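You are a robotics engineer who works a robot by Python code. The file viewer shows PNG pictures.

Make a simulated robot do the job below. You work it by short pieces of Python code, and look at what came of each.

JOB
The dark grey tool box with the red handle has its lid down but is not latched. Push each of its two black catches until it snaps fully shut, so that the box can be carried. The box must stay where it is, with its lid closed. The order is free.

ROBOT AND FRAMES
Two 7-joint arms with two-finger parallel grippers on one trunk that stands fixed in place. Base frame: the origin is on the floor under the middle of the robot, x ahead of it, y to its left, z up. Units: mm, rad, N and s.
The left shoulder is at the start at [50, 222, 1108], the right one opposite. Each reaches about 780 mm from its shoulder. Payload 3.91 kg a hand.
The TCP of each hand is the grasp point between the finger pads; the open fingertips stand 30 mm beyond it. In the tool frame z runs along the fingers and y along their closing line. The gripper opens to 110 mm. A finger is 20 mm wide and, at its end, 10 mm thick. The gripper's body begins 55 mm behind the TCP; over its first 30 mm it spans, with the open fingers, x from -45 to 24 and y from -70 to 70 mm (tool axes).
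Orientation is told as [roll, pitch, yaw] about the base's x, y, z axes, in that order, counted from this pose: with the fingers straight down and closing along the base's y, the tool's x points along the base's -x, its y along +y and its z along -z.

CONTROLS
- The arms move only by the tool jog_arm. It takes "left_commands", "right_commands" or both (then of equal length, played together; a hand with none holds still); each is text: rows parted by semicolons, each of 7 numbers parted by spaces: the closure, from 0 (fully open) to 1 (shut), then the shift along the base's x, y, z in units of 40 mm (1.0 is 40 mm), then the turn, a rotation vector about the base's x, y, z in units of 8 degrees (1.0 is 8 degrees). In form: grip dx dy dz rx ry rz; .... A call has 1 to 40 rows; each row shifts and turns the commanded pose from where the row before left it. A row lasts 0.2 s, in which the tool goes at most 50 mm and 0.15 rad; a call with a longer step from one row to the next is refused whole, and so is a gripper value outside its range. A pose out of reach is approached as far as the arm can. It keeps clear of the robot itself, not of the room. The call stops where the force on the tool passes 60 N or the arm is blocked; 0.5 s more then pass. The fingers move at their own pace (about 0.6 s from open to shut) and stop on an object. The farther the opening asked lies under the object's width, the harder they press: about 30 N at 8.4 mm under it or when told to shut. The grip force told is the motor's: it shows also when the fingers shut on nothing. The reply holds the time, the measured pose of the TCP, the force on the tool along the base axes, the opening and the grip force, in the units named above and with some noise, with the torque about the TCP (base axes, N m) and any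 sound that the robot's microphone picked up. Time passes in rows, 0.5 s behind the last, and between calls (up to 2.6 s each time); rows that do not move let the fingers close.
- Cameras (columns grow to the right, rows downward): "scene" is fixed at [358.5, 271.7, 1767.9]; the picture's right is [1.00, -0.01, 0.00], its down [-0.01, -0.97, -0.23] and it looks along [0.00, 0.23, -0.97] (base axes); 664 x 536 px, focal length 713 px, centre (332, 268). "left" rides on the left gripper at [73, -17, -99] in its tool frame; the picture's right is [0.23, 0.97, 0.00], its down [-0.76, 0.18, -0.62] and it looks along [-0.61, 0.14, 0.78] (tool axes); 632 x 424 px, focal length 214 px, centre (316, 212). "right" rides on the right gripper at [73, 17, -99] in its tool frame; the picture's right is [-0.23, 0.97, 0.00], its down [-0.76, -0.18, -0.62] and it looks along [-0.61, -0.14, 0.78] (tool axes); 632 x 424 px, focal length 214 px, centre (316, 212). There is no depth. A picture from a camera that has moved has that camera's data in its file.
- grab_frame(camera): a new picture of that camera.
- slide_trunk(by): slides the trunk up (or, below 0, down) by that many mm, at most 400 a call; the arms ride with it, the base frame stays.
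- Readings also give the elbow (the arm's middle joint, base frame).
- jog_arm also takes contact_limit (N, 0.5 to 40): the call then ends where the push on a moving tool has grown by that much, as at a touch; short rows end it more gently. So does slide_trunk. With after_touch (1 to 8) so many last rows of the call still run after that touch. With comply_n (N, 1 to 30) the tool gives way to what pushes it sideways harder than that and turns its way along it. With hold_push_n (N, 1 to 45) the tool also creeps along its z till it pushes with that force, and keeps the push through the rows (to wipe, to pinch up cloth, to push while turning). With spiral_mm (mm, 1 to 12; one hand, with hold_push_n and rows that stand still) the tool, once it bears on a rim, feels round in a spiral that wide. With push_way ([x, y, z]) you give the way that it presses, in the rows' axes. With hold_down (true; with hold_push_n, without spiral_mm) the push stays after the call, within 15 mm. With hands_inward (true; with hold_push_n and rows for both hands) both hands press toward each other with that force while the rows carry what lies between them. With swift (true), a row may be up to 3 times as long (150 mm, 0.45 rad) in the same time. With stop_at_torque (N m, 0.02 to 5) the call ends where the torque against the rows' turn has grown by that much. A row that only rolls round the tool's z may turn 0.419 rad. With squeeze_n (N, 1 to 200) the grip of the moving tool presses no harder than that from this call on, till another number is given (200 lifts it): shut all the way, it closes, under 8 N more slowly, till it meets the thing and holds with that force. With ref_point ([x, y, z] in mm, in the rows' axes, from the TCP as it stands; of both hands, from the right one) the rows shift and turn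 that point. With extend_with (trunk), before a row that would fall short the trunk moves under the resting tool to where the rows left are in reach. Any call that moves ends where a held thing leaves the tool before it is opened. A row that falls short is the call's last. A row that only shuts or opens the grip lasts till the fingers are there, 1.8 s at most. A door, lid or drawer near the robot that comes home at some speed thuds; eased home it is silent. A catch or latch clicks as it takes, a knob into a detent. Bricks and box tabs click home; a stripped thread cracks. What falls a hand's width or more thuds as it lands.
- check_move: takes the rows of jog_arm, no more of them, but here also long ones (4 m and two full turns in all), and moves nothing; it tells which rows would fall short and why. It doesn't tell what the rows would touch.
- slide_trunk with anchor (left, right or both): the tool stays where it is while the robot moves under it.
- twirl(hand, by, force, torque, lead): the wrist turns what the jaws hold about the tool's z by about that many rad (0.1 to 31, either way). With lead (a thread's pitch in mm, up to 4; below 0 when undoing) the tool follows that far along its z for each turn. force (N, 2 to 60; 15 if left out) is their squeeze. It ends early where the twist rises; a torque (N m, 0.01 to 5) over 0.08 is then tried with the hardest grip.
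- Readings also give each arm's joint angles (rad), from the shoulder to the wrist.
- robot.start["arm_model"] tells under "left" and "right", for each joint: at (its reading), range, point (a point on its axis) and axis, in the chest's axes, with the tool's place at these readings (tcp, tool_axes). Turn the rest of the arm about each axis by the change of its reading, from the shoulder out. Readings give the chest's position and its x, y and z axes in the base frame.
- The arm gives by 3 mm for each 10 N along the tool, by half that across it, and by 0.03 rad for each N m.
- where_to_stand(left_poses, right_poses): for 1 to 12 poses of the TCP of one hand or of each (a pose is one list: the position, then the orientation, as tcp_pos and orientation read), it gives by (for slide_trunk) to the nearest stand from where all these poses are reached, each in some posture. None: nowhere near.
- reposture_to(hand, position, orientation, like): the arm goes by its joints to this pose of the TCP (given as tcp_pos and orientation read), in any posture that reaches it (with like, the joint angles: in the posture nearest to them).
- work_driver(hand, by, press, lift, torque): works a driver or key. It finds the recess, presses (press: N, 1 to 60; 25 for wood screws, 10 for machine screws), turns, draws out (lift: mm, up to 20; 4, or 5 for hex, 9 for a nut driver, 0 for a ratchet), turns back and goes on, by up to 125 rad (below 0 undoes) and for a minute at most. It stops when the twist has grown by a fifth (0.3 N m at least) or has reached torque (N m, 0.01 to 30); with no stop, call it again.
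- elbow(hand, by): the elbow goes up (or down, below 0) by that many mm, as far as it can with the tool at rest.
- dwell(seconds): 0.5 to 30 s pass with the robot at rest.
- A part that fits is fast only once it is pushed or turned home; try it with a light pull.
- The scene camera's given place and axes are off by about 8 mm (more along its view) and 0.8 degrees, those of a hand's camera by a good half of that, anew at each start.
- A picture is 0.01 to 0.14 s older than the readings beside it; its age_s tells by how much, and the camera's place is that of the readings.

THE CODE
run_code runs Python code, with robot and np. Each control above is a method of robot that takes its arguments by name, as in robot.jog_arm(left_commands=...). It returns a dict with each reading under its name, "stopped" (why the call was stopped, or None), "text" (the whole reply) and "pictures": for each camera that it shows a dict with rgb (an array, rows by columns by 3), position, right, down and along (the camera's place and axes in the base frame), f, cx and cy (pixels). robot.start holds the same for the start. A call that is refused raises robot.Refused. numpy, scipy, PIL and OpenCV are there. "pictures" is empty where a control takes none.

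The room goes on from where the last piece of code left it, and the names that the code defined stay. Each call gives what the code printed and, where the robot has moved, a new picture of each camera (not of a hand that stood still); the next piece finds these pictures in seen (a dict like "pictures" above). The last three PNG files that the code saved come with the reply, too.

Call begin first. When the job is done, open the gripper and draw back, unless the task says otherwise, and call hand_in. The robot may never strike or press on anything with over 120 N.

Request:
begin()

```text
The code runs in /workdir/runs/start0.
time_s: 0.0
left_tcp_pos: [279.5, 424.5, 1123.3]
left_orientation: [0.002, -0.001, 0.003]
left_contact_force: [0.4, -0.6, 0.2]
left_moment: [-0.02, 0.04, -0.04]
left_finger_gap: 109.7
left_grip_force: 0.0
left_joint angles: [0.457, 2.079, -0.084, 1.922, 2.152, -1.772, 0.271]
left_elbow: [4.5, 484.2, 1244.7]
right_tcp_pos: [442.5, 35.5, 1080.2]
right_orientation: [0.001, -0.001, -0.001]
right_contact_force: [-0.2, 0.0, -0.3]
right_moment: [-0.02, 0.0, -0.02]
right_finger_gap: 110.3
right_grip_force: 0.0
right_joint angles: [1.868, 0.066, -1.433, 1.264, -1.33, 1.805, -1.895]
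right_elbow: [333.8, -220.6, 1198.0]
trunk travel left (down, up): [-350.0, 132.0]
chest position: [-0.1, 0.0, 1107.8]
chest axes: [[1.0, 0.0002, 0.0], [-0.0002, 1.0, 0.0], [0.0, 0.0, 1.0]]
at 0 s; pictures: scene, right, left
```

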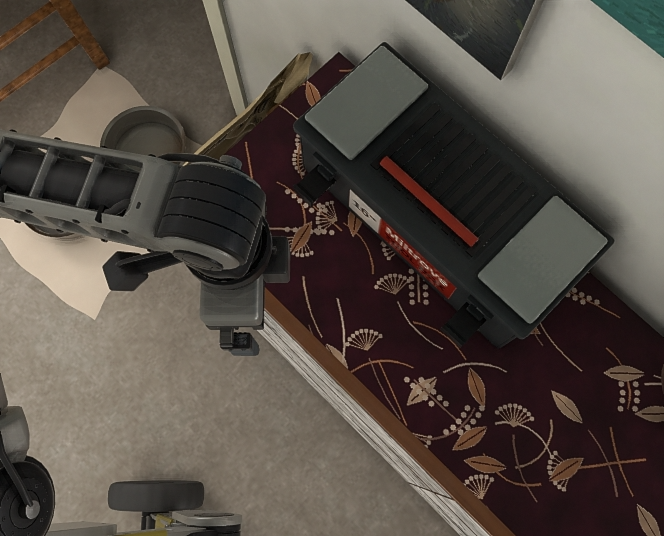

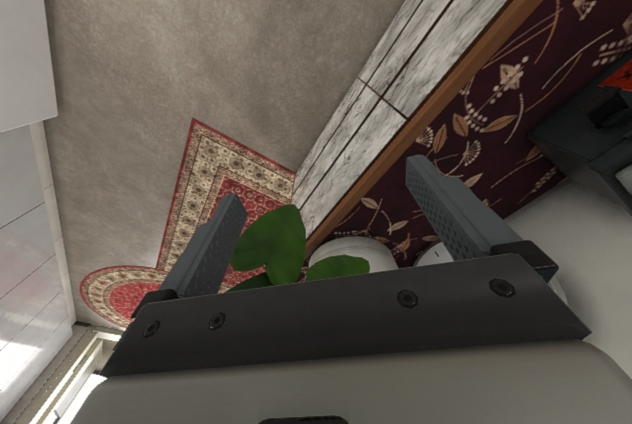

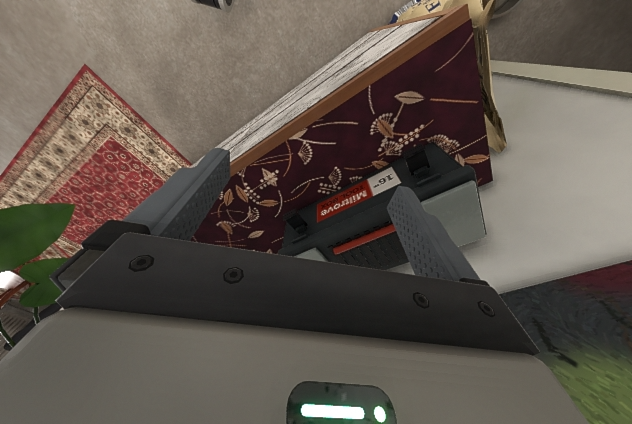

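```python
from PIL import Image
import cv2
print(robot.start.keys())
for k,p in robot.start['pictures'].items():
    print(k,{a:b for a,b in p.items() if a!='rgb'})
print(robot.start['arm_model'])
def crop(p,box,s,name):
    im=Image.fromarray(p['rgb'] if isinstance(p,dict) else p).crop(box)
    im=im.resize((int(im.width*s),int(im.height*s)),Image.BICUBIC)
    a=np.array(im).astype(float)/255
    Image.fromarray((a**0.6*255).astype(np.uint8)).save(name)
P0=robot.start['pictures']
crop(P0['scene'],(270,20,630,380),3,'a.png')
crop(P0['left'],(260,110,510,290),4,'b.png')
```

```text
dict_keys(['stopped', 'text', 'time_s', 'left_tcp_pos', 'left_orientation', 'left_contact_force', 'left_moment', 'left_finger_gap', 'left_grip_force', 'left_joint angles', 'left_elbow', 'right_tcp_pos', 'right_orientation', 'right_contact_force', 'right_moment', 'right_finger_gap', 'right_grip_force', 'right_joint angles', 'right_elbow', 'trunk travel left (down, up)', 'chest position', 'chest axes', 'pictures', 'arm_model'])
scene {'position': array([ 358.5,  271.7, 1767.9]), 'right': array([ 1.    , -0.0052,  0.    ]), 'down': array([-0.0051, -0.9734, -0.2289]), 'along': array([ 0.0012,  0.2289, -0.9734]), 'f': 712.7, 'cx': 332.0, 'cy': 268.0, 'age_s': 0.034}
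right {'position': array([ 368.2,   53.5, 1176.8]), 'right': array([0.2271, 0.9739, 0.002 ]), 'down': array([ 0.7607, -0.1787,  0.624 ]), 'along': array([ 0.6081, -0.1403, -0.7815]), 'f': 213.5, 'cx': 316.0, 'cy': 212.0, 'age_s': 0.034}
left {'position': array([ 207.4,  407.6, 1221.9]), 'right': array([-2.272e-01,  9.739e-01,  4.000e-04]), 'down': array([0.7614, 0.1774, 0.6236]), 'along': array([ 0.6072,  0.1421, -0.7818]), 'f': 213.5, 'cx': 316.0, 'cy': 212.0, 'age_s': 0.051}
{'left': {'at': [0.45658, 2.07904, -0.08447, 1.92091, 2.15129, -1.77221, 0.2707], 'range': [[-1.15192, 2.96706], [-0.40143, 2.56563], [-2.56563, 2.56563], [0.03491, 2.51327], [-2.86234, 2.86234], [-2.00713, 2.00713], [-3.00197, 3.00197]], 'point': [[50.0, 157.8, 0.0], [50.0, 222.2, 0.0], [30.8, 300.2, 39.0], [4.7, 483.1, 137.4], [94.0, 475.7, 166.7], [279.0, 424.5, 206.0], [279.0, 424.6, 151.0]], 'axis': [[0.0, -1.0, 0.0], [0.8976, 0.0, 0.4408], [0.2145, -0.8736, -0.4368], [0.308, 0.4849, -0.8185], [-0.9442, 0.2611, -0.2006], [-0.2663, -0.9639, -0.0011], [-0.0009, -0.0009, 1.0]], 'slides': [False, False, False, False, False, False, False], 'tcp': [279.1, 424.7, 16.0], 'tool_axes': [[-1.0, -0.0011, -0.0009], [-0.0011, 1.0, 0.0009], [0.0009, 0.0009, -1.0]]}, 'right': {'at': [1.86803, 0.06667, -1.43222, 1.26327, -1.33012, 1.80519, -1.89525], 'range': [[-1.15192, 2.96706], [-0.40143, 2.56563], [-2.56563, 2.56563], [0.03491, 2.51327], [-2.86234, 2.86234], [-2.00713, 2.00713], [-3.00197, 3.00197]], 'point': [[50.0, -157.8, 0.0], [50.0, -222.2, 0.0], [135.2, -228.2, 26.1], [334.4, -222.3, 90.0], [381.0, -144.6, 116.1], [441.8, 35.9, 161.7], [441.8, 35.9, 106.7]], 'axis': [[0.0, -1.0, 0.0], [0.2928, 0.0, -0.9562], [0.954, -0.0666, 0.2922], [-0.2988, -0.1379, 0.9443], [0.3103, 0.9217, 0.2328], [-0.9477, 0.3192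, -0.0009], [0.001, 0.0003, -1.0]], 'slides': [False, False, False, False, False, False, False], 'tcp': [442.0, 36.0, -28.3], 'tool_axes': [[-1.0, 0.0005, -0.001], [0.0005, 1.0, 0.0003], [0.001, 0.0003, -1.0]]}}
at 0 s; pictures: a.png, b.png
```

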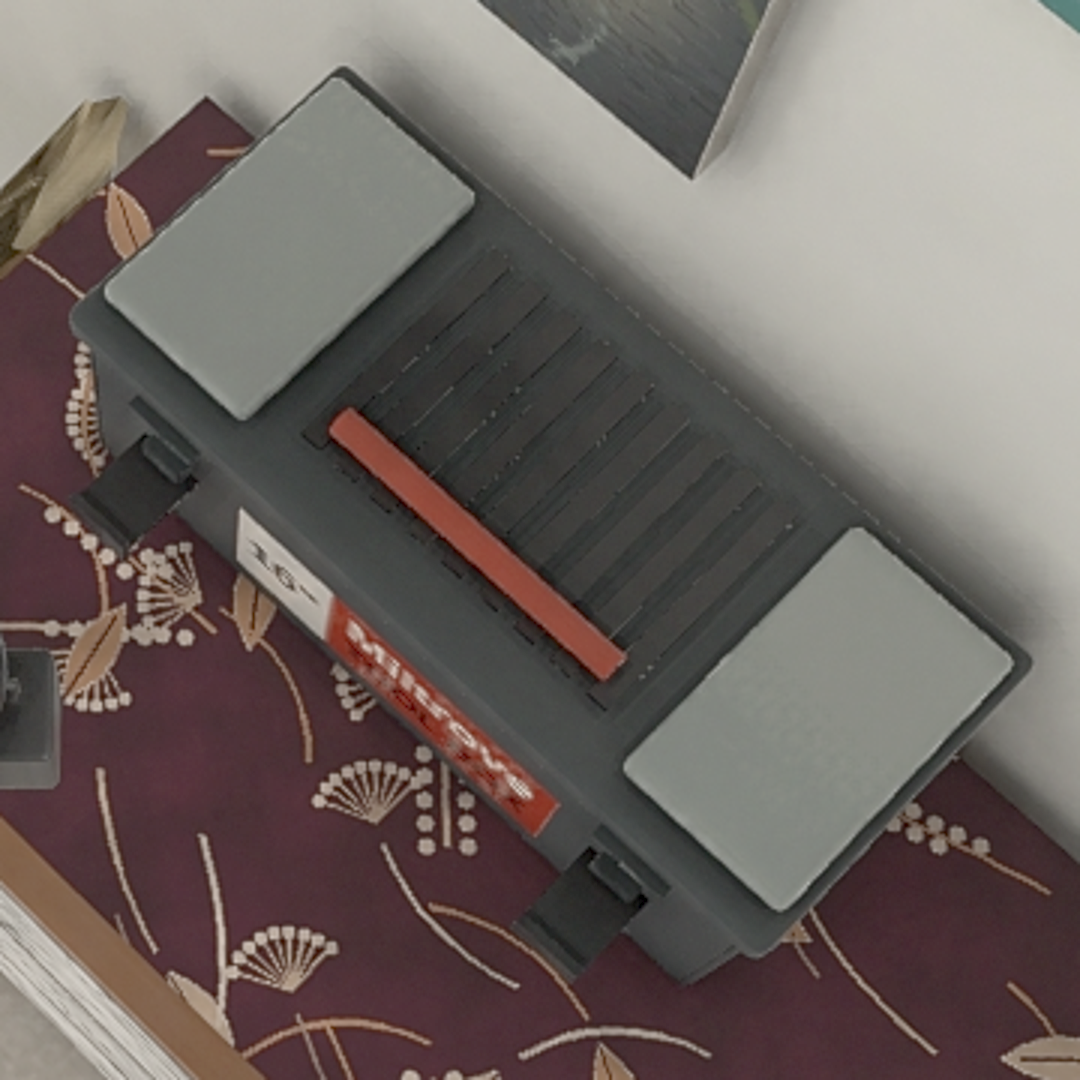

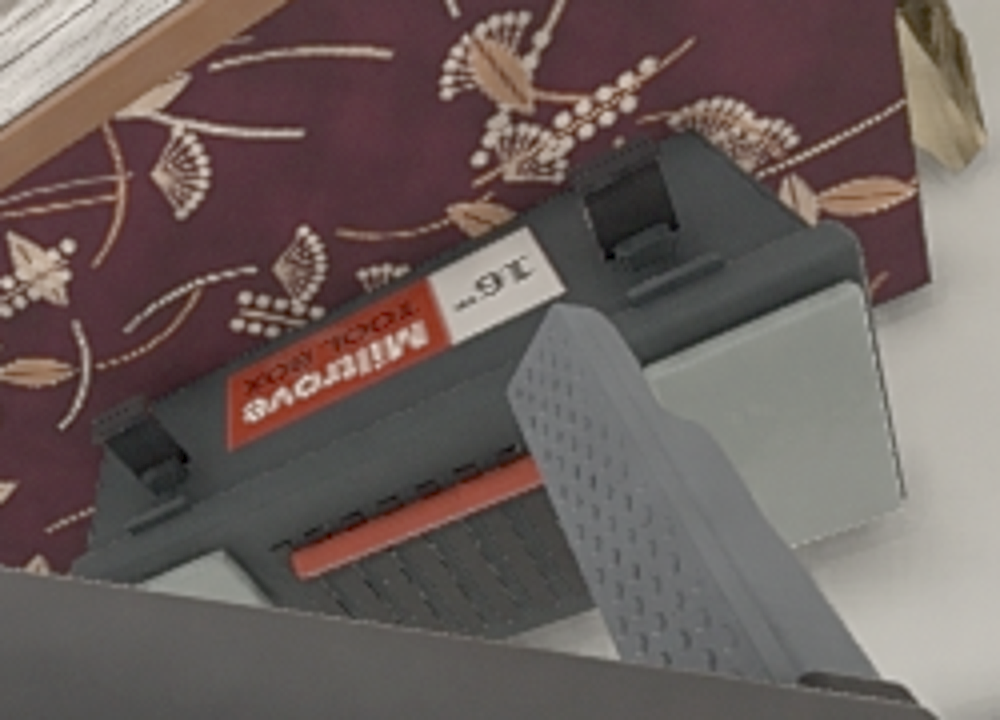

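```python
def ray(p,uv):
    d=np.array(p['right'])*(uv[0]-p['cx'])/p['f']+np.array(p['down'])*(uv[1]-p['cy'])/p['f']+np.array(p['along'])
    return np.array(p['position'],float),d/np.linalg.norm(d)
def tri(*obs):
    A=np.zeros((3,3));b=np.zeros(3);rs=[ray(p,uv) for p,uv in obs]
    for o,d in rs:
        M=np.eye(3)-np.outer(d,d);A+=M;b+=M@o
    x=np.linalg.solve(A,b)
    return x.round(1),[round(float(np.linalg.norm(np.cross(x-o,d))),1) for o,d in rs]
def proj(p,X):
    v=np.array(X,float)-p['position'];z=v@p['along']
    return np.array([p['cx']+p['f']*(v@p['right'])/z,p['cy']+p['f']*(v@p['down'])/z])
def onz(p,uv,z):
    o,d=ray(p,uv);return (o+d*(z-o[2])/d[2]).round(1)
S=lambda x,y:(P0['scene'],(270+x/3,20+y/3))
L=lambda x,y:(P0['left'],(260+x/4,110+y/4))
for n,a,b in [('labTL',(241,509),(567,290)),('labBL',(238,560),(528,226)),('labTR',(558,805),(228,450)),('labBR',(535,836),(230,378)),('handleR',(615,665),(298,565)),
 ('greyL FL',(105,290),(858,283)),('greyL BL',(340,78),(902,495)),('greyR FL',(625,767),(225,551)),('catchL tip l',(72,500),(655,142)),('catchL tip r',(122,555),(570,175)),('catchR tip l',(513,925),(140,397)),('catchR tip r',(572,980),(93,420)),
 ('lipL l',(133,402),(722,262)),('lipR r',(668,890),(127,528)),('tablecorner',(208,97),(930,282)),('fan',(375,822),(190,215)),('leaf',(250,625),(470,217))]:
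    print(n,tri(S(*a),L(*b)))
```

```text
labTL (array([379.1, 602.6, 867.3]), [12.6, 12.6])
labBL (array([379.7, 602.5, 798.8]), [13.6, 13.6])
labTR (array([522.6, 471.5, 851.7]), [12.4, 12.4])
labBR (array([524.4, 472.6, 778.9]), [13.4, 13.4])
handleR (array([535.2, 514. , 920. ]), [10.2, 10.2])
greyL FL (array([319.2, 669.5, 939.9]), [10.1, 10.1])
greyL BL (array([419.6, 776.4, 928.6]), [12.3, 12.3])
greyR FL (array([539.3, 474.1, 913.7]), [11.8, 11.8])
catchL tip l (array([303.4, 602. , 876. ]), [11.3, 11.3])
catchL tip r (array([326.9, 580.8, 863.4]), [10.7, 10.7])
catchR tip l (array([503.9, 418.4, 840.4]), [10.6, 10.6])
catchR tip r (array([529.8, 394.8, 836. ]), [10.7, 10.7])
lipL l (array([331. , 630.3, 917.3]), [10.9, 10.9])
lipR r (array([561.3, 425.1, 887.2]), [9.7, 9.7])
tablecorner (array([363.1, 839.6, 802.1]), [12.1, 12.1])
fan (array([446.5, 457. , 739.7]), [17.3, 17.3])
leaf (array([386.6, 575.2, 784.3]), [13.9, 13.9])
at 0 s; pictures: none, as the robot has not moved
```

```python
from scipy.spatial.transform import Rotation as Rot
R0=np.diag([-1.,1,-1])
def Rof(o): return Rot.from_euler('xyz',o).as_matrix()@R0
def oof(R): return Rot.from_matrix(R@R0.T).as_euler('xyz')
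last=robot.start
cmd={'left':[np.array(last['left_tcp_pos'],float),Rof(last['left_orientation']),0.0],'right':[np.array(last['right_tcp_pos'],float),Rof(last['right_orientation']),0.0]}
def rows_to(p0,Ra,p1,Rb,g,step=25,ang=0.1):
    rv=Rot.from_matrix(Rb@Ra.T).as_rotvec();d=np.array(p1,float)-p0
    n=max(1,int(np.ceil(max(np.linalg.norm(d)/step,np.linalg.norm(rv)/ang))))
    r=' '.join(['%.3f'%g]+['%.5f'%v for v in list(d/n/40)+list(np.degrees(rv)/n/8)])
    return [r]*n
def show(r,h='left'):
    print('t',r['time_s'],'stop',r['stopped'],'pos',r[h+'_tcp_pos'],'ori',r[h+'_orientation'],'F',r[h+'_contact_force'],'M',r[h+'_moment'],'gap',r[h+'_finger_gap'],'elbow',r[h+'_elbow'],'q',r[h+'_joint angles'])
    for l in r['text'].split('\n'):
        if not l.startswith(('left_','right_','time_s','chest','trunk')): print('   >',l)
def goto(p,o,g=None,h='left',step=25,ang=0.1,check=False,**kw):
    global last
    R=Rof(o) if np.ndim(o)==1 else o
    if g is None: g=cmd[h][2]
    rows=rows_to(np.array(last[h+'_tcp_pos'],float),Rof(last[h+'_orientation']),p,R,g,step,ang)
    if check:
        print(robot.check_move(**{h+'_commands':';'.join(rows)})['text']);return
    last=robot.jog_arm(**{h+'_commands':';'.join(rows)},**kw);cmd[h][2]=g
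    show(last,h);return last
shots=[]
def snap(cam='left'):
    r=robot.grab_frame(camera=cam);p=r['pictures'][cam]
    p['tcp']=np.array(last['left_tcp_pos']);p['ori']=np.array(last['left_orientation'])
    shots.append(p);Image.fromarray(p['rgb']).save('shot%d.png'%(len(shots)-1));print('shot',len(shots)-1,p['position']);return p
d=np.radians
goto([340,440,1050],[0,d(-25),d(48)],check=True)
goto([340,440,1050],[0,d(-25),d(48)])
snap()
```

```text
every row is in reach
t 2.5 stop None pos [338.2, 440.6, 1050.2] ori [0.001, -0.441, 0.835] F [0.0, -0.3, -0.2] M [-0.04, -0.04, 0.0] gap 109.7 elbow [13.2, 473.9, 1262.3] q [0.344, 2.147, -0.232, 2.183, 1.674, -1.267, 1.335]
   > left joints allow a turn about the tool's z of: [4.189, -1.745]
shot 0 [ 278.9  348.1 1107.4]
at 2 s; pictures: scene, left, shot0.png
```

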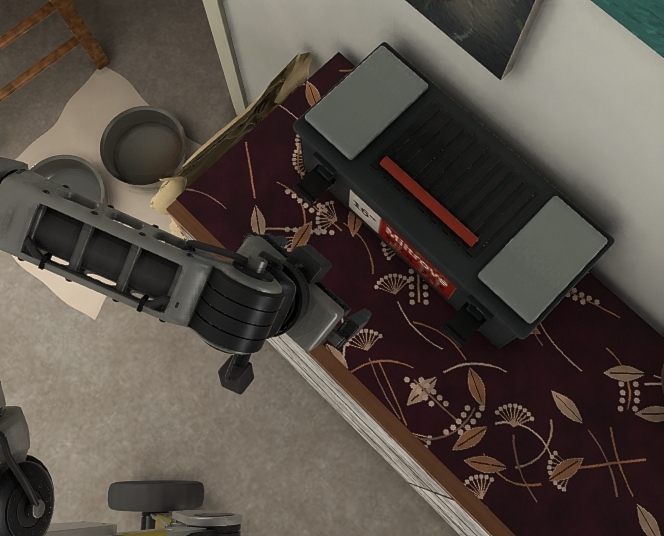

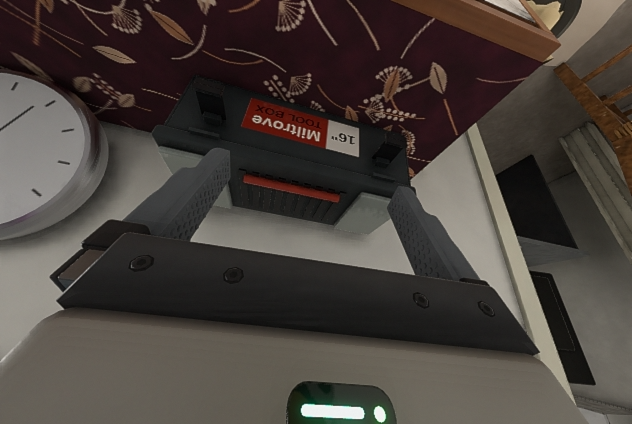

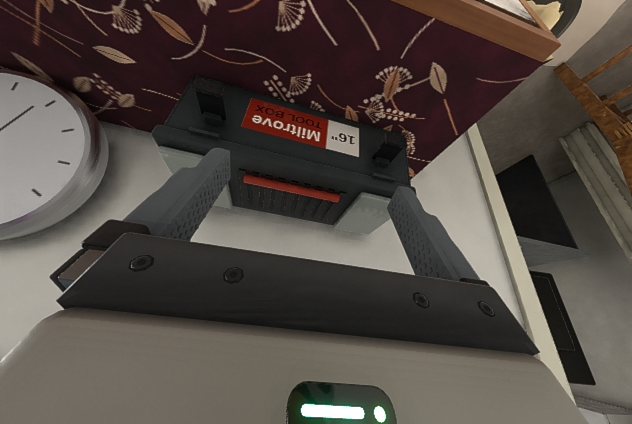

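```python
yaw=d(48);nn=np.array([np.cos(yaw),np.sin(yaw),0]);tt=np.array([np.sin(yaw),-np.cos(yaw),0]);zz=np.array([0,0,1.])
W=lambda t,n,z: tt*t+nn*n+zz*z
B=lambda p: np.array([np.dot(p,tt),np.dot(p,nn),p[2]]).round(1)
for t,n,z in [(100,560,950),(-30,560,950),(-160,560,950)]:
    goto(W(t,n,z),[0,d(-25),yaw],check=True)
goto(W(100,560,950),[0,d(-25),yaw],contact_limit=None) if False else goto(W(100,560,950),[0,d(-25),yaw])
snap()
goto(W(-30,560,950),[0,d(-25),yaw]);snap()
goto(W(-160,560,950),[0,d(-25),yaw]);snap()
```

```text
every row is in reach
every row is in reach
every row is in reach
t 4.6 stop None pos [450.4, 350.3, 949.8] ori [-0.002, -0.433, 0.841] F [-0.2, 0.2, -0.1] M [-0.02, -0.02, 0.02] gap 109.7 elbow [192.5, 433.0, 1266.8] q [-0.632, 2.342, 0.377, 1.983, 1.532, -1.037, 1.773]
   > left joints allow a turn about the tool's z of: [4.712, -1.222]
shot 1 [ 391.4  257.4 1008.8]
t 6.3 stop None pos [354.1, 436.3, 951.4] ori [-0.005, -0.433, 0.838] F [-0.6, 0.1, -0.4] M [0.0, -0.01, 0.0] gap 109.7 elbow [57.8, 494.3, 1229.1] q [0.105, 1.993, -0.286, 2.227, 1.349, -1.134, 1.552]
   > left joints allow a turn about the tool's z of: [4.538, -1.396]
shot 2 [ 293.8  343.9 1008.2]
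t 7.9 stop None pos [254.2, 524.5, 949.7] ori [0.003, -0.437, 0.836] F [1.1, 0.0, 0.4] M [0.0, 0.03, 0.0] gap 109.7 elbow [-37.3, 447.1, 1284.4] q [0.522, 2.344, -1.0, 2.265, 1.445, -0.716, 1.192]
   > left joints allow a turn about the tool's z of: [4.189, -1.745]
shot 3 [ 195.2  430.8 1007.9]
at 8 s; pictures: scene, left, shot1.png, shot2.png, shot3.png
```

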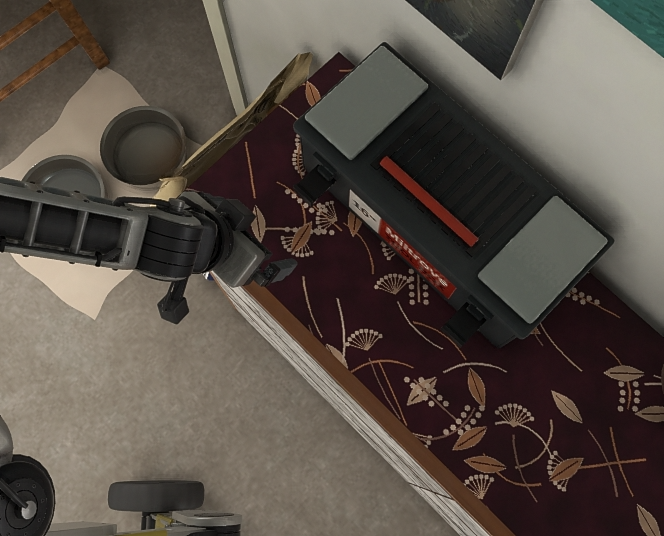

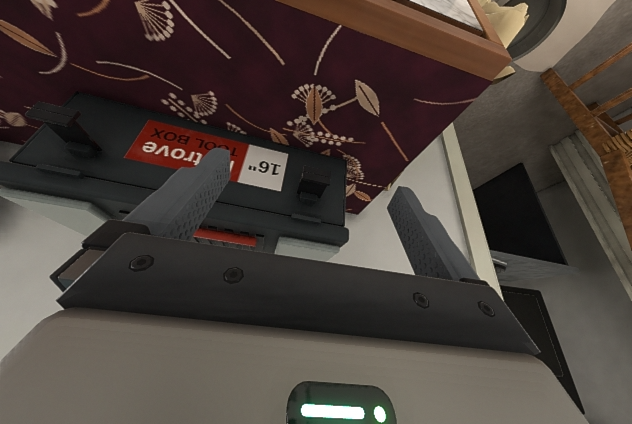

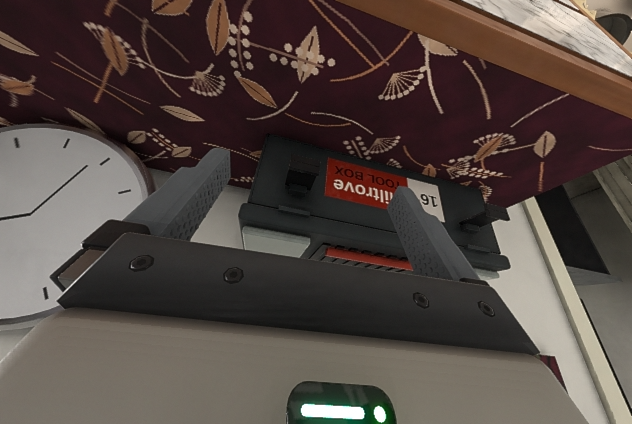

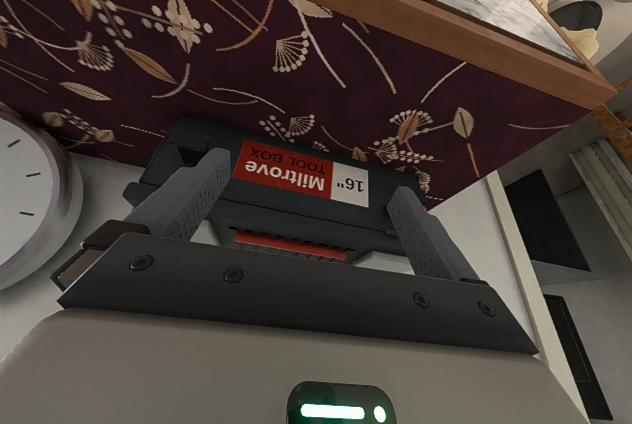

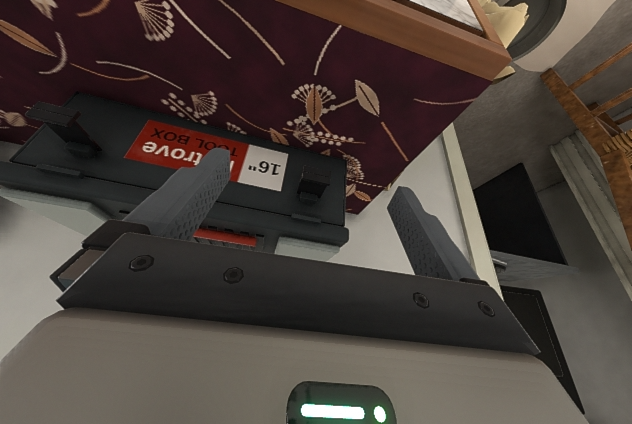

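```python
def tile(items,s,name,gam=0.5,cols=2):
    ims=[]
    for p,box in items:
        im=Image.fromarray(p['rgb']).crop(box);im=im.resize((int(im.width*s),int(im.height*s)),Image.BICUBIC)
        a=((np.array(im)/255.)**gam*255*1.25).clip(0,255).astype(np.uint8).copy()
        for x in range((box[0]//10+1)*10,box[2],10):
            X=int((x-box[0])*s);cv2.line(a,(X,0),(X,6),(255,255,0),1)
            if x%20==0: cv2.putText(a,str(x),(X-12,18),0,0.4,(255,255,0),1)
        for y in range((box[1]//10+1)*10,box[3],10):
            Y=int((y-box[1])*s);cv2.line(a,(0,Y),(6,Y),(255,255,0),1)
            if y%20==0: cv2.putText(a,str(y),(8,Y+4),0,0.4,(255,255,0),1)
        ims.append(a)
    while len(ims)%cols: ims.append(np.zeros_like(ims[0]))
    Image.fromarray(np.vstack([np.hstack(ims[i:i+cols]) for i in range(0,len(ims),cols)])).save(name)
tile([(shots[3],(10,80,110,190)),(shots[1],(250,130,350,240)),(shots[3],(260,130,360,240)),(shots[1],(430,160,530,270))],6,'a.png')
```

```text
at 8 s; pictures: a.png
```

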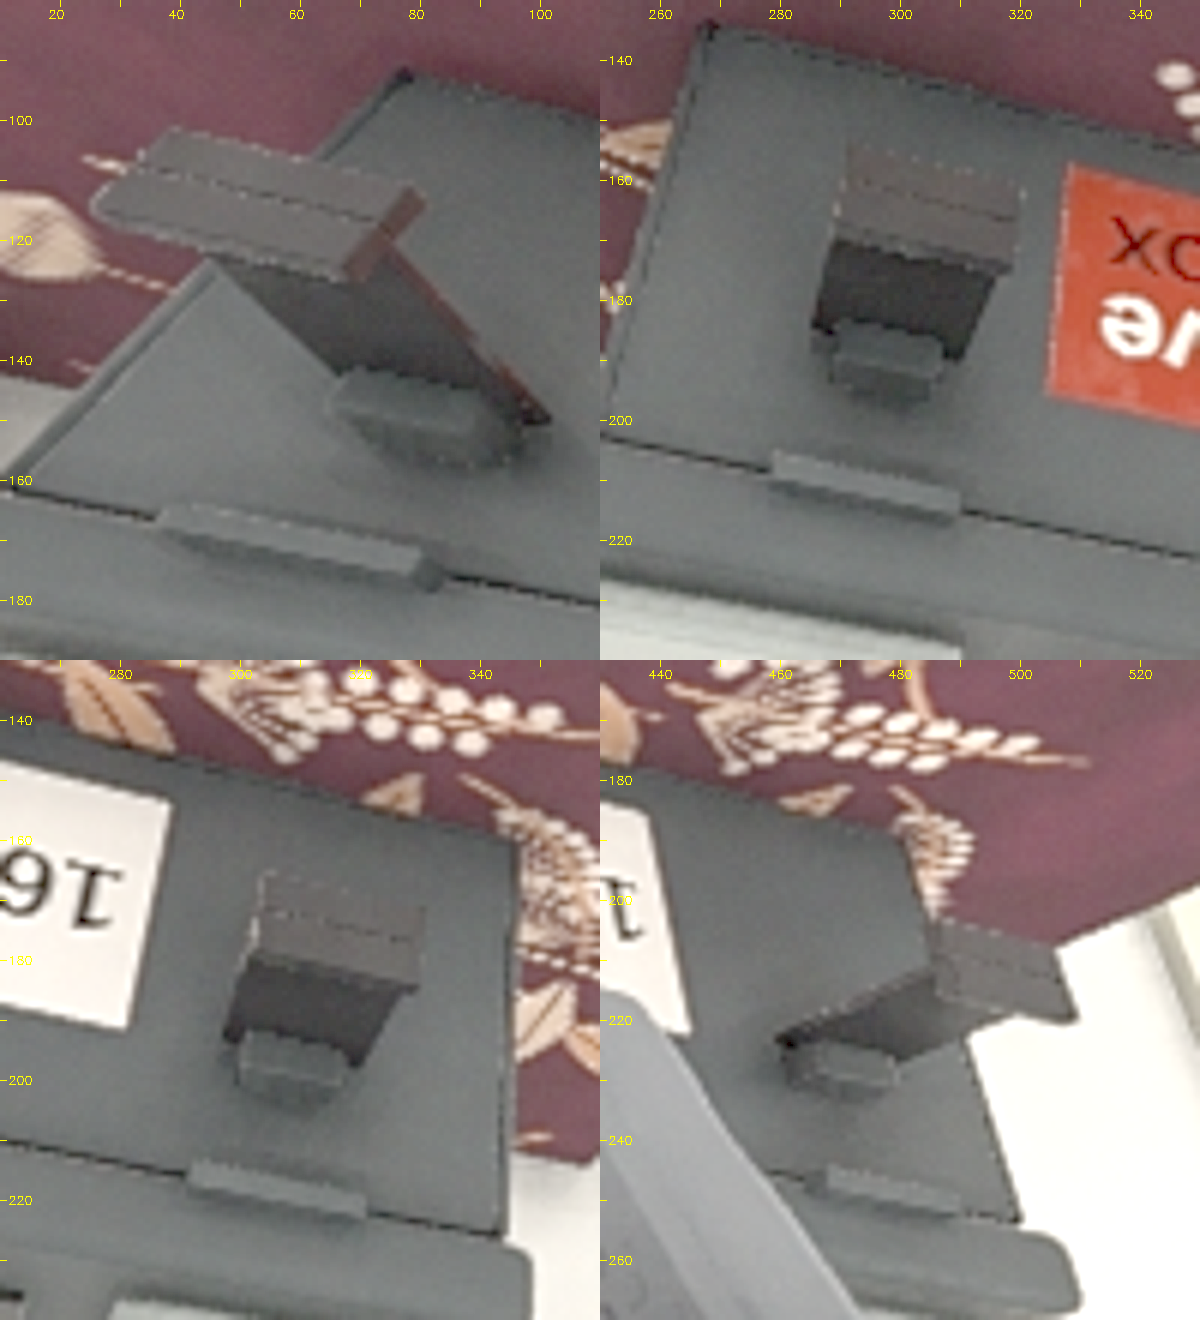

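```python
T1=lambda x,y:(3,(10+x/6,80+y/6));T2=lambda x,y:(1,(250+(x-600)/6,130+y/6))
T3=lambda x,y:(3,(260+x/6,130+(y-660)/6));T4=lambda x,y:(1,(430+(x-600)/6,160+(y-660)/6))
pts={'R tab r':[T1(175,128),T2(848,146)],'R tab l':[T1(410,188),T2(1022,186)],'R hook r':[T1(92,208),T2(835,238)],'R hook l':[T1(345,280),T2(1010,270)],
'R hinge l':[T1(548,420),T2(962,360)],'R lip r':[T1(172,505),T2(775,452)],'R lip l':[T1(425,552),T2(960,492)],'R foot':[T1(405,72),T2(712,27)],
'L tab r':[T3(262,872),T4(935,917)],'L tab l':[T3(425,908),T4(1055,945)],'L hook r':[T3(248,962),T4(950,995)],'L hook l':[T3(415,990),T4(1076,1022)],
'L hinge r':[T3(222,1038),T4(778,1043)],'L lip r':[T3(192,1160),T4(828,1165)],'L lip l':[T3(366,1195),T4(960,1193)],'L foot':[T3(516,845),T4(905,840)],
'lab BL':[T3(170,802),T4(650,812)],'lab TL':[T3(128,1030),T4(691,1033)]}
for k,v in pts.items():
    x,e=tri(*[(shots[i],uv) for i,uv in v]);print(k,x,B(x),e)
# features
sift=cv2.SIFT_create(contrastThreshold=0.02)
def feats(p):
    g=cv2.cvtColor(p['rgb'],cv2.COLOR_RGB2GRAY);g=cv2.resize(g,None,fx=2,fy=2,interpolation=cv2.INTER_CUBIC)
    k,de=sift.detectAndCompute(g,None);return np.array([kk.pt for kk in k])/2+0.25,de
views=[P0['left']]+shots
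F=[feats(p) for p in views]
matches=[]
for i in range(len(views)):
    for j in range(i+1,len(views)):
        m=cv2.BFMatcher().knnMatch(F[i][1],F[j][1],k=2);c=0;zs=[]
        for a,b in m:
            if a.distance<0.72*b.distance:
                u,v=F[i][0][a.queryIdx],F[j][0][a.trainIdx]
                if np.linalg.norm(u-v)<4: continue
                x,e=tri((views[i],u),(views[j],v))
                if e[0]<6 and 700<x[2]<980 and 450<B(x)[1]<950: matches.append((i,u,j,v,x));c+=1;zs.append(x[2])
        print(i,j,c,np.percentile(zs,[10,25,50]) if zs else None)
```

```text
R tab r [529.8 403.2 834.2] [123.9 654.1 834.2] [0.2, 0.2]
R tab l [503.5 427.5 835.1] [ 88.1 654.6 835.1] [0.9, 0.9]
R hook r [529.  403.8 855.8] [122.9 654.1 855.8] [0.9, 0.9]
R hook l [504.8 428.7 855.5] [ 88.3 656.4 855.5] [1.3, 1.3]
R hinge l [537.2 462.1 847. ] [ 90.  702.9 847. ] [0.2, 0.2]
R lip r [559.4 430.8 884.7] [127.5 694.5 884.7] [0.9, 0.9]
R lip l [530.6 458.4 884.9] [ 87.6 695.7 884.9] [0.5, 0.5]
R foot [595.8 415.  759.1] [165.1 707.1 759.1] [0.1, 0.1]
L tab r [328.7 597.4 836.8] [-155.5  663.9  836.8] [1.0, 1.0]
L tab l [303.4 622.5 836. ] [-191.1  665.6  836. ] [0.9, 0.9]
L hook r [330.3 599.2 857.1] [-155.5  666.3  857.1] [1.7, 1.7]
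L hook l [304.4 622.8 856.4] [-190.5  666.5  856.4] [1.1, 1.1]
L hinge r [361.8 633.2 848.9] [-154.8  712.7  848.9] [0.8, 0.8]
L lip r [358.  624.9 886. ] [-152.1  703.9  886. ] [0.8, 0.8]
L lip l [329.8 652.6 886.3] [-191.6  705.7  886.3] [0.8, 0.8]
L foot [313.4 689.5 762.3] [-228.5  722.1  762.3] [1.3, 1.3]
lab BL [380.9 620.2 778.8] [-131.9  715.8  778.8] [1.2, 1.2]
lab TL [381.3 621.8 848.6] [-132.7  717.2  848.6] [1.0, 1.0]
0 1 123 [747.12 749.75 752.9 ]
0 2 78 [748.47 750.55 752.9 ]
0 3 84 [736.46 744.15 750.95]
0 4 113 [745.7 748.9 750.3]
1 2 139 [749.14 751.4  756.4 ]
1 3 506 [746.9 748.2 751.1]
1 4 161 [758.9 760.7 762.5]
2 3 227 [752.8  755.25 757.2 ]
2 4 28 [755.87  760.625 794.75 ]
3 4 152 [758.2  759.3  761.75]
at 8 s; pictures: none, as the robot has not moved
```

```python
from scipy.optimize import least_squares
def camR(p): return np.array([p['right'],p['down'],p['along']]).T
def corr(p,x,extra=np.zeros(6)):
    Rc=camR(p);R2=Rc@Rot.from_rotvec(x[:3]+extra[:3]).as_matrix()
    q=dict(p);q['right'],q['down'],q['along']=R2.T;q['position']=np.array(p['position'])+Rc@(x[3:6]+extra[3:]);return q
def fit(views,matches):
    I=np.array([m[0] for m in matches]);J=np.array([m[2] for m in matches]);U=np.array([m[1] for m in matches]);V=np.array([m[3] for m in matches])
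    cloth=np.array([m[4][2]<772 and 540<B(m[4])[1]<720 for m in matches])
    def res(x):
        cs=[corr(p,x[:6],x[7+6*i:13+6*i]) for i,p in enumerate(views)]
        Rs=np.array([camR(c) for c in cs]);Os=np.array([c['position'] for c in cs])
        def rays(I,U):
            D=np.einsum('nij,nj->ni',Rs[I],np.c_[(U-[316,212])/213.5,np.ones(len(U))]);return Os[I],D/np.linalg.norm(D,axis=1)[:,None]
        o1,d1=rays(I,U);o2,d2=rays(J,V)
        c=np.cross(d1,d2);e=np.einsum('ni,ni->n',o2-o1,c)/np.linalg.norm(c,axis=1)
        X=o1+d1*((x[6]-o1[:,2])/d1[:,2])[:,None];v=X-o2;v/=np.linalg.norm(v,axis=1)[:,None]
        e2=np.cross(v,d2)*213.5
        ex=x[7:].reshape(-1,6)
        return np.r_[e[~cloth]*0.5,e2[cloth].ravel(),x[:3]/0.008,x[3:6]/4,(ex[:,:3]/0.003).ravel(),(ex[:,3:]/0.7).ravel()]
    x0=np.zeros(7+6*len(views));x0[6]=752
    s=least_squares(res,x0,loss='soft_l1',f_scale=0.7,x_scale='jac')
    print('cloth',cloth.sum(),'med',np.median(abs(s.fun)));return s.x
X=fit(views,matches);print(np.degrees(X[:3]),X[3:7]);print(X[7:].reshape(-1,6).round(4))
cs=[corr(p,X[:6],X[7+6*i:13+6*i]) for i,p in enumerate(views)][1:]
for k,v in pts.items():
    x,e=tri(*[(cs[i],uv) for i,uv in v]);print(k,x,B(x),e)
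```

```text
cloth 1116 med 0.11259490930694079
[ 0.56018551 -0.34688565  0.16461086] [ -1.48099644   1.40438764   3.28039364 757.64919431]
[[-3.000e-04 -1.000e-03 -1.200e-03  7.700e-03 -1.636e-01  1.591e-01]
 [-4.000e-04 -3.000e-04  2.500e-03 -6.776e-01 -2.534e-01 -1.409e-01]
 [ 4.000e-04  1.200e-03  3.000e-04  9.108e-01  4.900e-03  2.411e-01]
 [-8.000e-04 -2.000e-04 -4.000e-04 -2.090e-01  9.953e-01 -3.873e-01]
 [ 3.000e-03 -2.000e-04 -2.000e-04  1.129e-01 -2.590e-02  1.425e-01]]
R tab r [530.1 401.7 833.9] [125.2 653.2 833.9] [0.4, 0.4]
R tab l [504.5 426.1 834.5] [ 89.8 654.2 834.5] [0.2, 0.2]
R hook r [529.5 402.4 855.2] [124.2 653.3 855.2] [1.4, 1.4]
R hook l [506.  427.4 854.7] [ 90.  656.2 854.7] [0.7, 0.7]
R hinge l [538.2 460.2 845.8] [ 92.  702.1 845.8] [0.3, 0.3]
R lip r [559.9 429.2 883.4] [128.9 693.6 883.4] [0.5, 0.5]
R lip l [531.9 456.9 883.4] [ 89.6 695.5 883.4] [0.1, 0.1]
R foot [594.9 412.1 759.1] [166.3 704.3 759.1] [0.7, 0.7]
L tab r [332.5 597.5 834.4] [-152.7  666.5  834.4] [0.3, 0.3]
L tab l [307.4 622.9 833.4] [-188.4  668.6  833.4] [0.3, 0.3]
L hook r [334.2 599.5 854.6] [-152.8  669.1  854.6] [1.1, 1.1]
L hook l [308.6 623.4 853.8] [-187.8  669.8  853.8] [0.5, 0.5]
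L hinge r [365.8 632.9 846.1] [-151.7  715.1  846.1] [0.2, 0.2]
L lip r [362.3 625.2 883.2] [-149.1  707.   883.2] [0.3, 0.3]
L lip l [334.3 653.3 883.2] [-188.7  709.2  883.2] [0.3, 0.3]
L foot [317.4 688.6 759.5] [-224.9  724.1  759.5] [0.4, 0.4]
lab BL [384.2 618.9 776.5] [-128.6  717.   776.5] [0.4, 0.4]
lab TL [385.2 621.3 845.8] [-129.5  719.5  845.8] [0.4, 0.4]
at 8 s; pictures: none, as the robot has not moved
```

```python
yaw=d(45.2);nn=np.array([np.cos(yaw),np.sin(yaw),0]);tt=np.array([np.sin(yaw),-np.cos(yaw),0])
G={}
for k,v in pts.items():
    x,e=tri(*[(cs[i],uv) for i,uv in v]);G[k]=x;print(k,B(x))
tL=(B(G['L tab r'])[0]+B(G['L tab l'])[0])/2;tR=(B(G['R tab r'])[0]+B(G['R tab l'])[0])/2
print(tL,tR)
O=[0,d(-60),yaw]
print(robot.where_to_stand(left_poses=[list(W(t,n,z))+O for t in (tL,tR) for n,z in ((600,830),(680,890))])['text'])
goto(W(tL,560,880),O,g=1,check=True)
```

```text
R tab r [ 93.1 658.6 833.9]
R tab l [ 57.7 657.8 834.5]
R hook r [ 92.2 658.6 855.2]
R hook l [ 57.9 659.8 854.7]
R hinge l [ 57.6 705.8 845.8]
R lip r [ 94.9 699.1 883.4]
R lip l [ 55.5 699.  883.4]
R foot [131.7 711.6 759.1]
L tab r [-185.1  658.3  834.4]
L tab l [-220.8  658.6  833.4]
L hook r [-185.3  660.9  854.6]
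L hook l [-220.3  659.8  853.8]
L hinge r [-186.4  706.8  846.1]
L lip r [-183.5  698.9  883.2]
L lip l [-223.1  699.1  883.2]
L foot [-260.   712.3  759.5]
lab BL [-163.5  709.9  776.5]
lab TL [-164.5  712.3  845.8]
-202.95 75.4
by: 0.0
every row is in reach
at 8 s; pictures: scene
```

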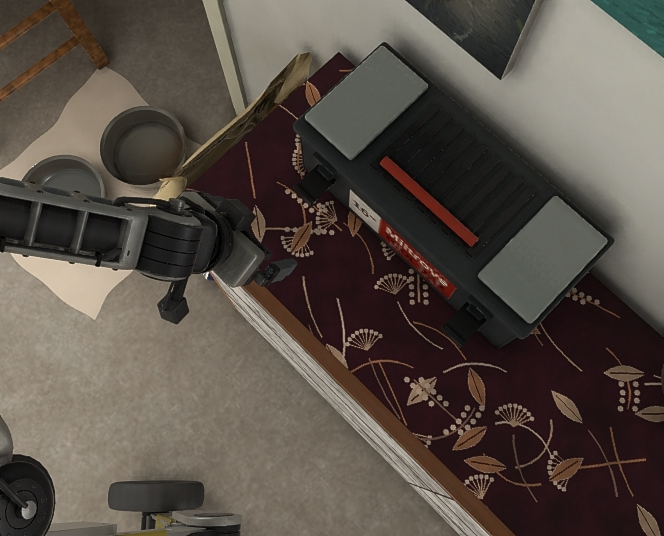

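```python
goto(W(tL,560,890),O,g=0,step=15,ang=0.08);snap()
goto(W(tL,585,860),O,g=1,step=10);snap()
tile([(shots[-2],(230,90,410,270)),(shots[-1],(230,90,410,270))],3.5,'a.png')
```

```text
t 10.0 stop None pos [249.3, 538.0, 890.1] ori [0.006, -1.051, 0.782] F [-0.1, -0.6, 0.4] M [0.02, 0.0, -0.01] gap 109.7 elbow [-67.5, 487.7, 1182.8] q [0.984, 2.117, -1.826, 2.405, -0.216, -0.97, 2.128]
   > left joints allow a turn about the tool's z of: [6.283, -1.92]
shot 4 [176.4 437.6 873.6]
t 11.5 stop None pos [269.6, 558.0, 859.3] ori [-0.008, -1.047, 0.796] F [0.1, 0.4, -0.4] M [0.02, -0.01, 0.02] gap 0.2 elbow [-39.3, 501.4, 1158.4] q [1.004, 1.99, -1.862, 2.255, -0.236, -0.946, 2.178]
   > left joints allow a turn about the tool's z of: [6.283, -1.92]
shot 5 [197.1 459.6 845.4]
at 11 s; pictures: scene, left, shot4.png, shot5.png, a.png
```

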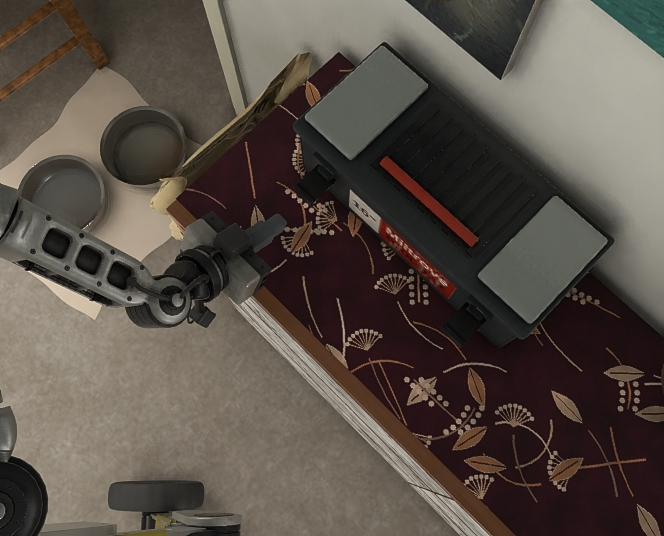

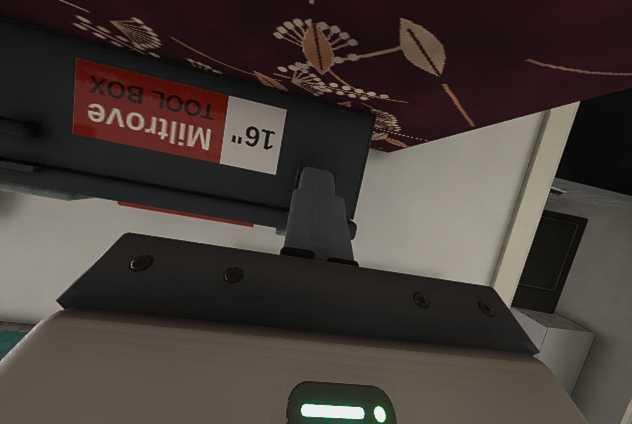

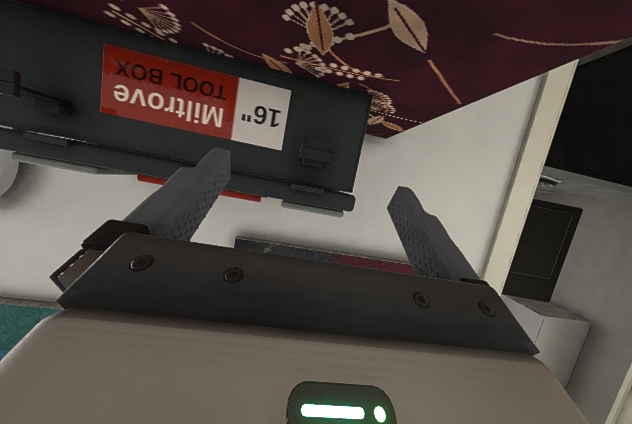

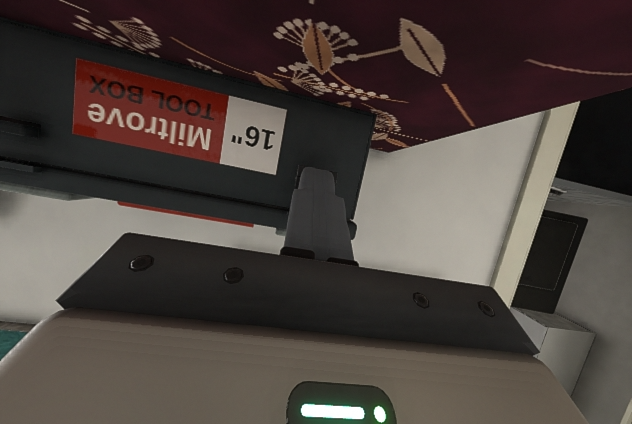

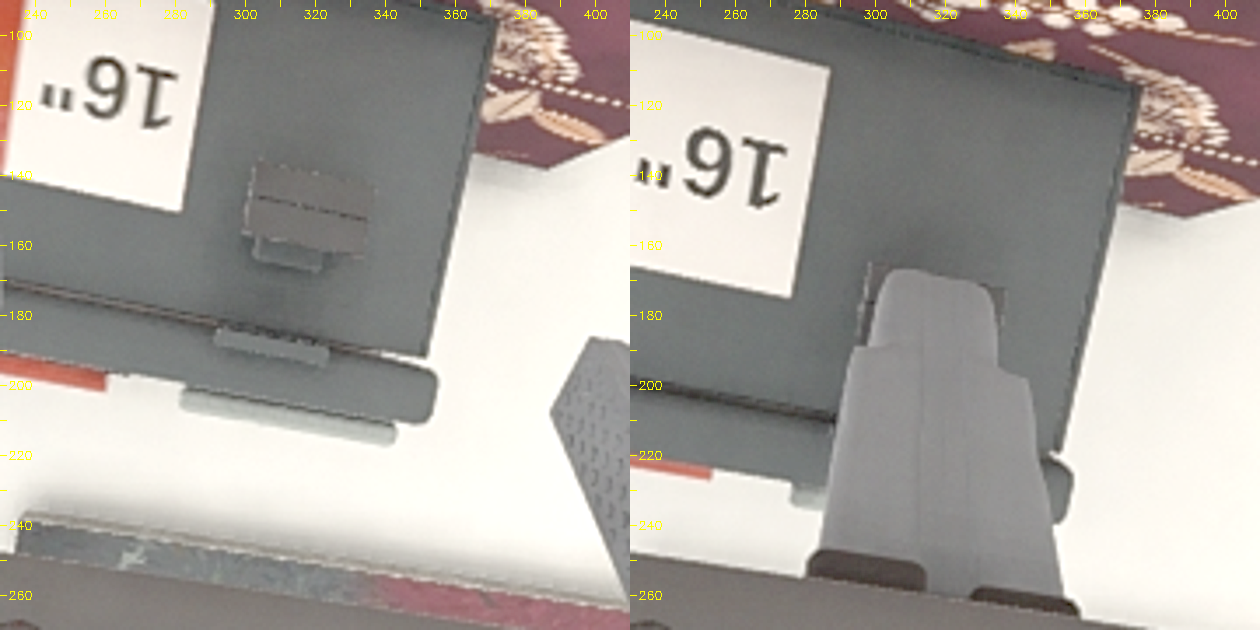

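```python
cs=cs+[corr(p,X[:6]) for p in shots[4:]]
T5=lambda x,y:(4,(230+x/3.5,90+y/3.5))
for k,v in {'R blk low r':[T1(350,368),T2(843,322)],'R blk low l':[T1(462,385),T2(940,340)],'R blk up r':[T1(332,405),T2(832,362)],'R blk up l':[T1(450,420),T2(932,378)],'R blk back l':[T1(515,465),T2(925,405)],
 'R lip up r':[T1(157,528),T2(772,478)],'R lip up l':[T1(415,575),T2(955,515)],
 'L tab r':[T3(262,872),T4(935,917),T5(258,160)],'L hook r':[T3(248,962),T4(950,995),T5(243,233)],'L lip r':[T3(192,1160),T4(828,1165),T5(218,324)],'L foot':[T3(516,845),T4(905,840),T5(495,15)]}.items():
    x,e=tri(*[(cs[i],uv) for i,uv in v]);print(k,B(x),e)
tile([(shots[4],(0,50,110,170)),(shots[5],(0,80,110,200))],6,'a.png',gam=0.45)
```

```text
R blk low r [ 86.2 698.5 848. ] [0.1, 0.1]
R blk low l [ 64.8 695.  848.9] [0.4, 0.4]
R blk up r [ 86.7 701.4 856.1] [0.8, 0.8]
R blk up l [ 64.9 698.  856.3] [1.1, 1.1]
R blk back l [ 63.6 713.3 854.2] [1.0, 1.0]
R lip up r [ 94.4 699.5 888.8] [0.1, 0.1]
R lip up l [ 55.7 700.5 888. ] [0.1, 0.1]
L tab r [-185.6  659.1  833.1] [0.8, 0.7, 0.9]
L hook r [-185.5  661.5  853.6] [1.5, 0.9, 1.1]
L lip r [-183.4  699.7  882. ] [1.0, 1.0, 1.8]
L foot [-260.4  713.1  757.5] [1.3, 1.2, 2.1]
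at 11 s; pictures: a.png
```

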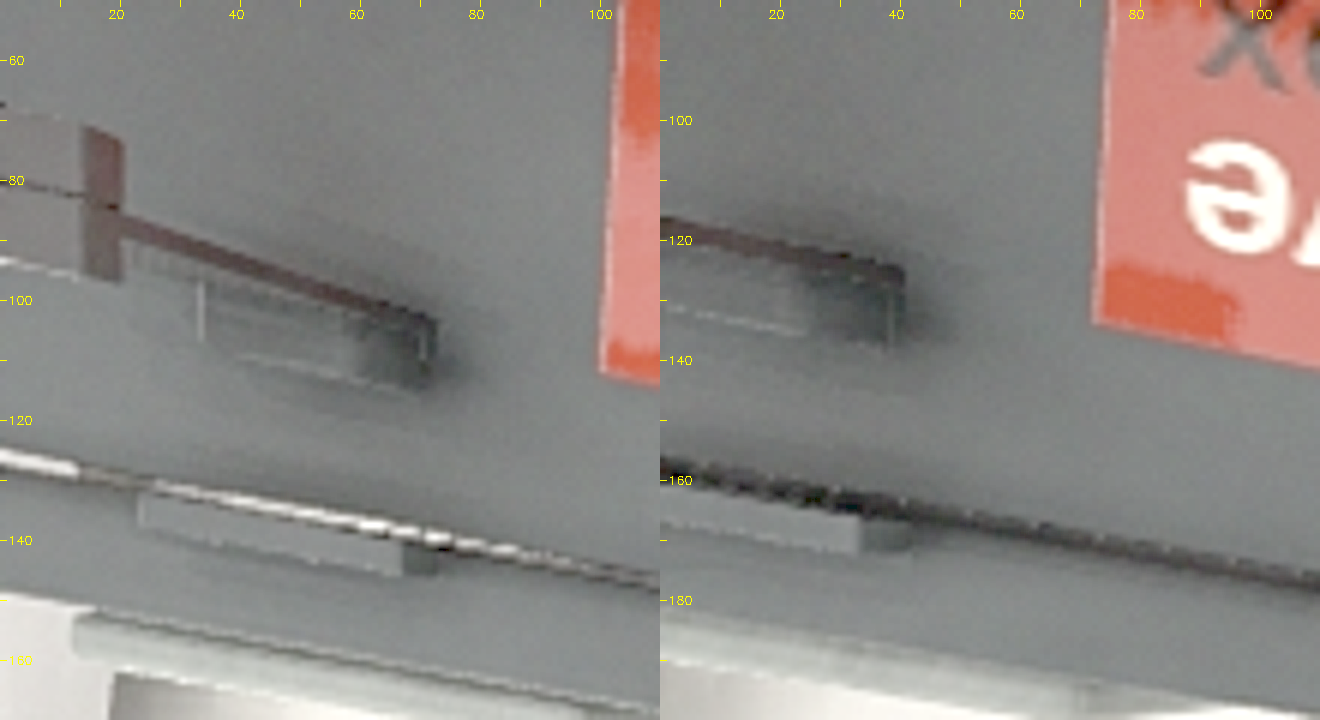

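```python
Eoff=np.array([0,31,-6.3])
def Epos(r=None):
    r=r or last;R=Rof(r['left_orientation']);return B(np.array(r['left_tcp_pos'])+R@np.array([-10,0,30]))
def FB(r=None): return B(np.array((r or last)['left_contact_force']))
def gE(t,n,z,step=5,**kw):
    r=goto(W(t,n-31,z+6.3),O,step=step,**kw);print('   E',Epos(),'F(t,n,z)',FB());return r
gE(tL,635,818,step=8,contact_limit=4)
gE(tL,672,818,step=5,contact_limit=3)
snap()
sc=robot.grab_frame(camera='scene')['pictures']['scene']
tile([(sc,(240,130,380,270)),(shots[-1],(250,140,390,280))],4.5,'a.png')
```

```text
t 13.4 stop None pos [280.9, 572.7, 824.9] ori [-0.006, -1.048, 0.796] F [0.0, 0.0, -0.2] M [0.0, 0.0, -0.02] gap 0.2 elbow [-11.9, 514.4, 1141.1] q [1.009, 1.869, -1.936, 2.121, -0.3, -0.948, 2.276]
   > left joints allow a turn about the tool's z of: [6.283, -1.92]
   E [-204.3  635.3  818.6] F(t,n,z) [ 0.   0.  -0.2]
t 15.5 stop None pos [308.2, 596.0, 823.7] ori [0.007, -1.04, 0.783] F [-0.3, -0.6, -0.1] M [-0.01, -0.02, 0.0] gap 0.2 elbow [-1.2, 516.2, 1131.7] q [1.019, 1.819, -1.873, 2.002, -0.213, -0.864, 2.215]
   > left joints allow a turn about the tool's z of: [6.283, -0.873]
   E [-201.3  671.   817.1] F(t,n,z) [ 0.2 -0.6 -0.1]
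shot 6 [234.4 496.8 810.3]
at 16 s; pictures: scene, left, shot6.png, a.png
```

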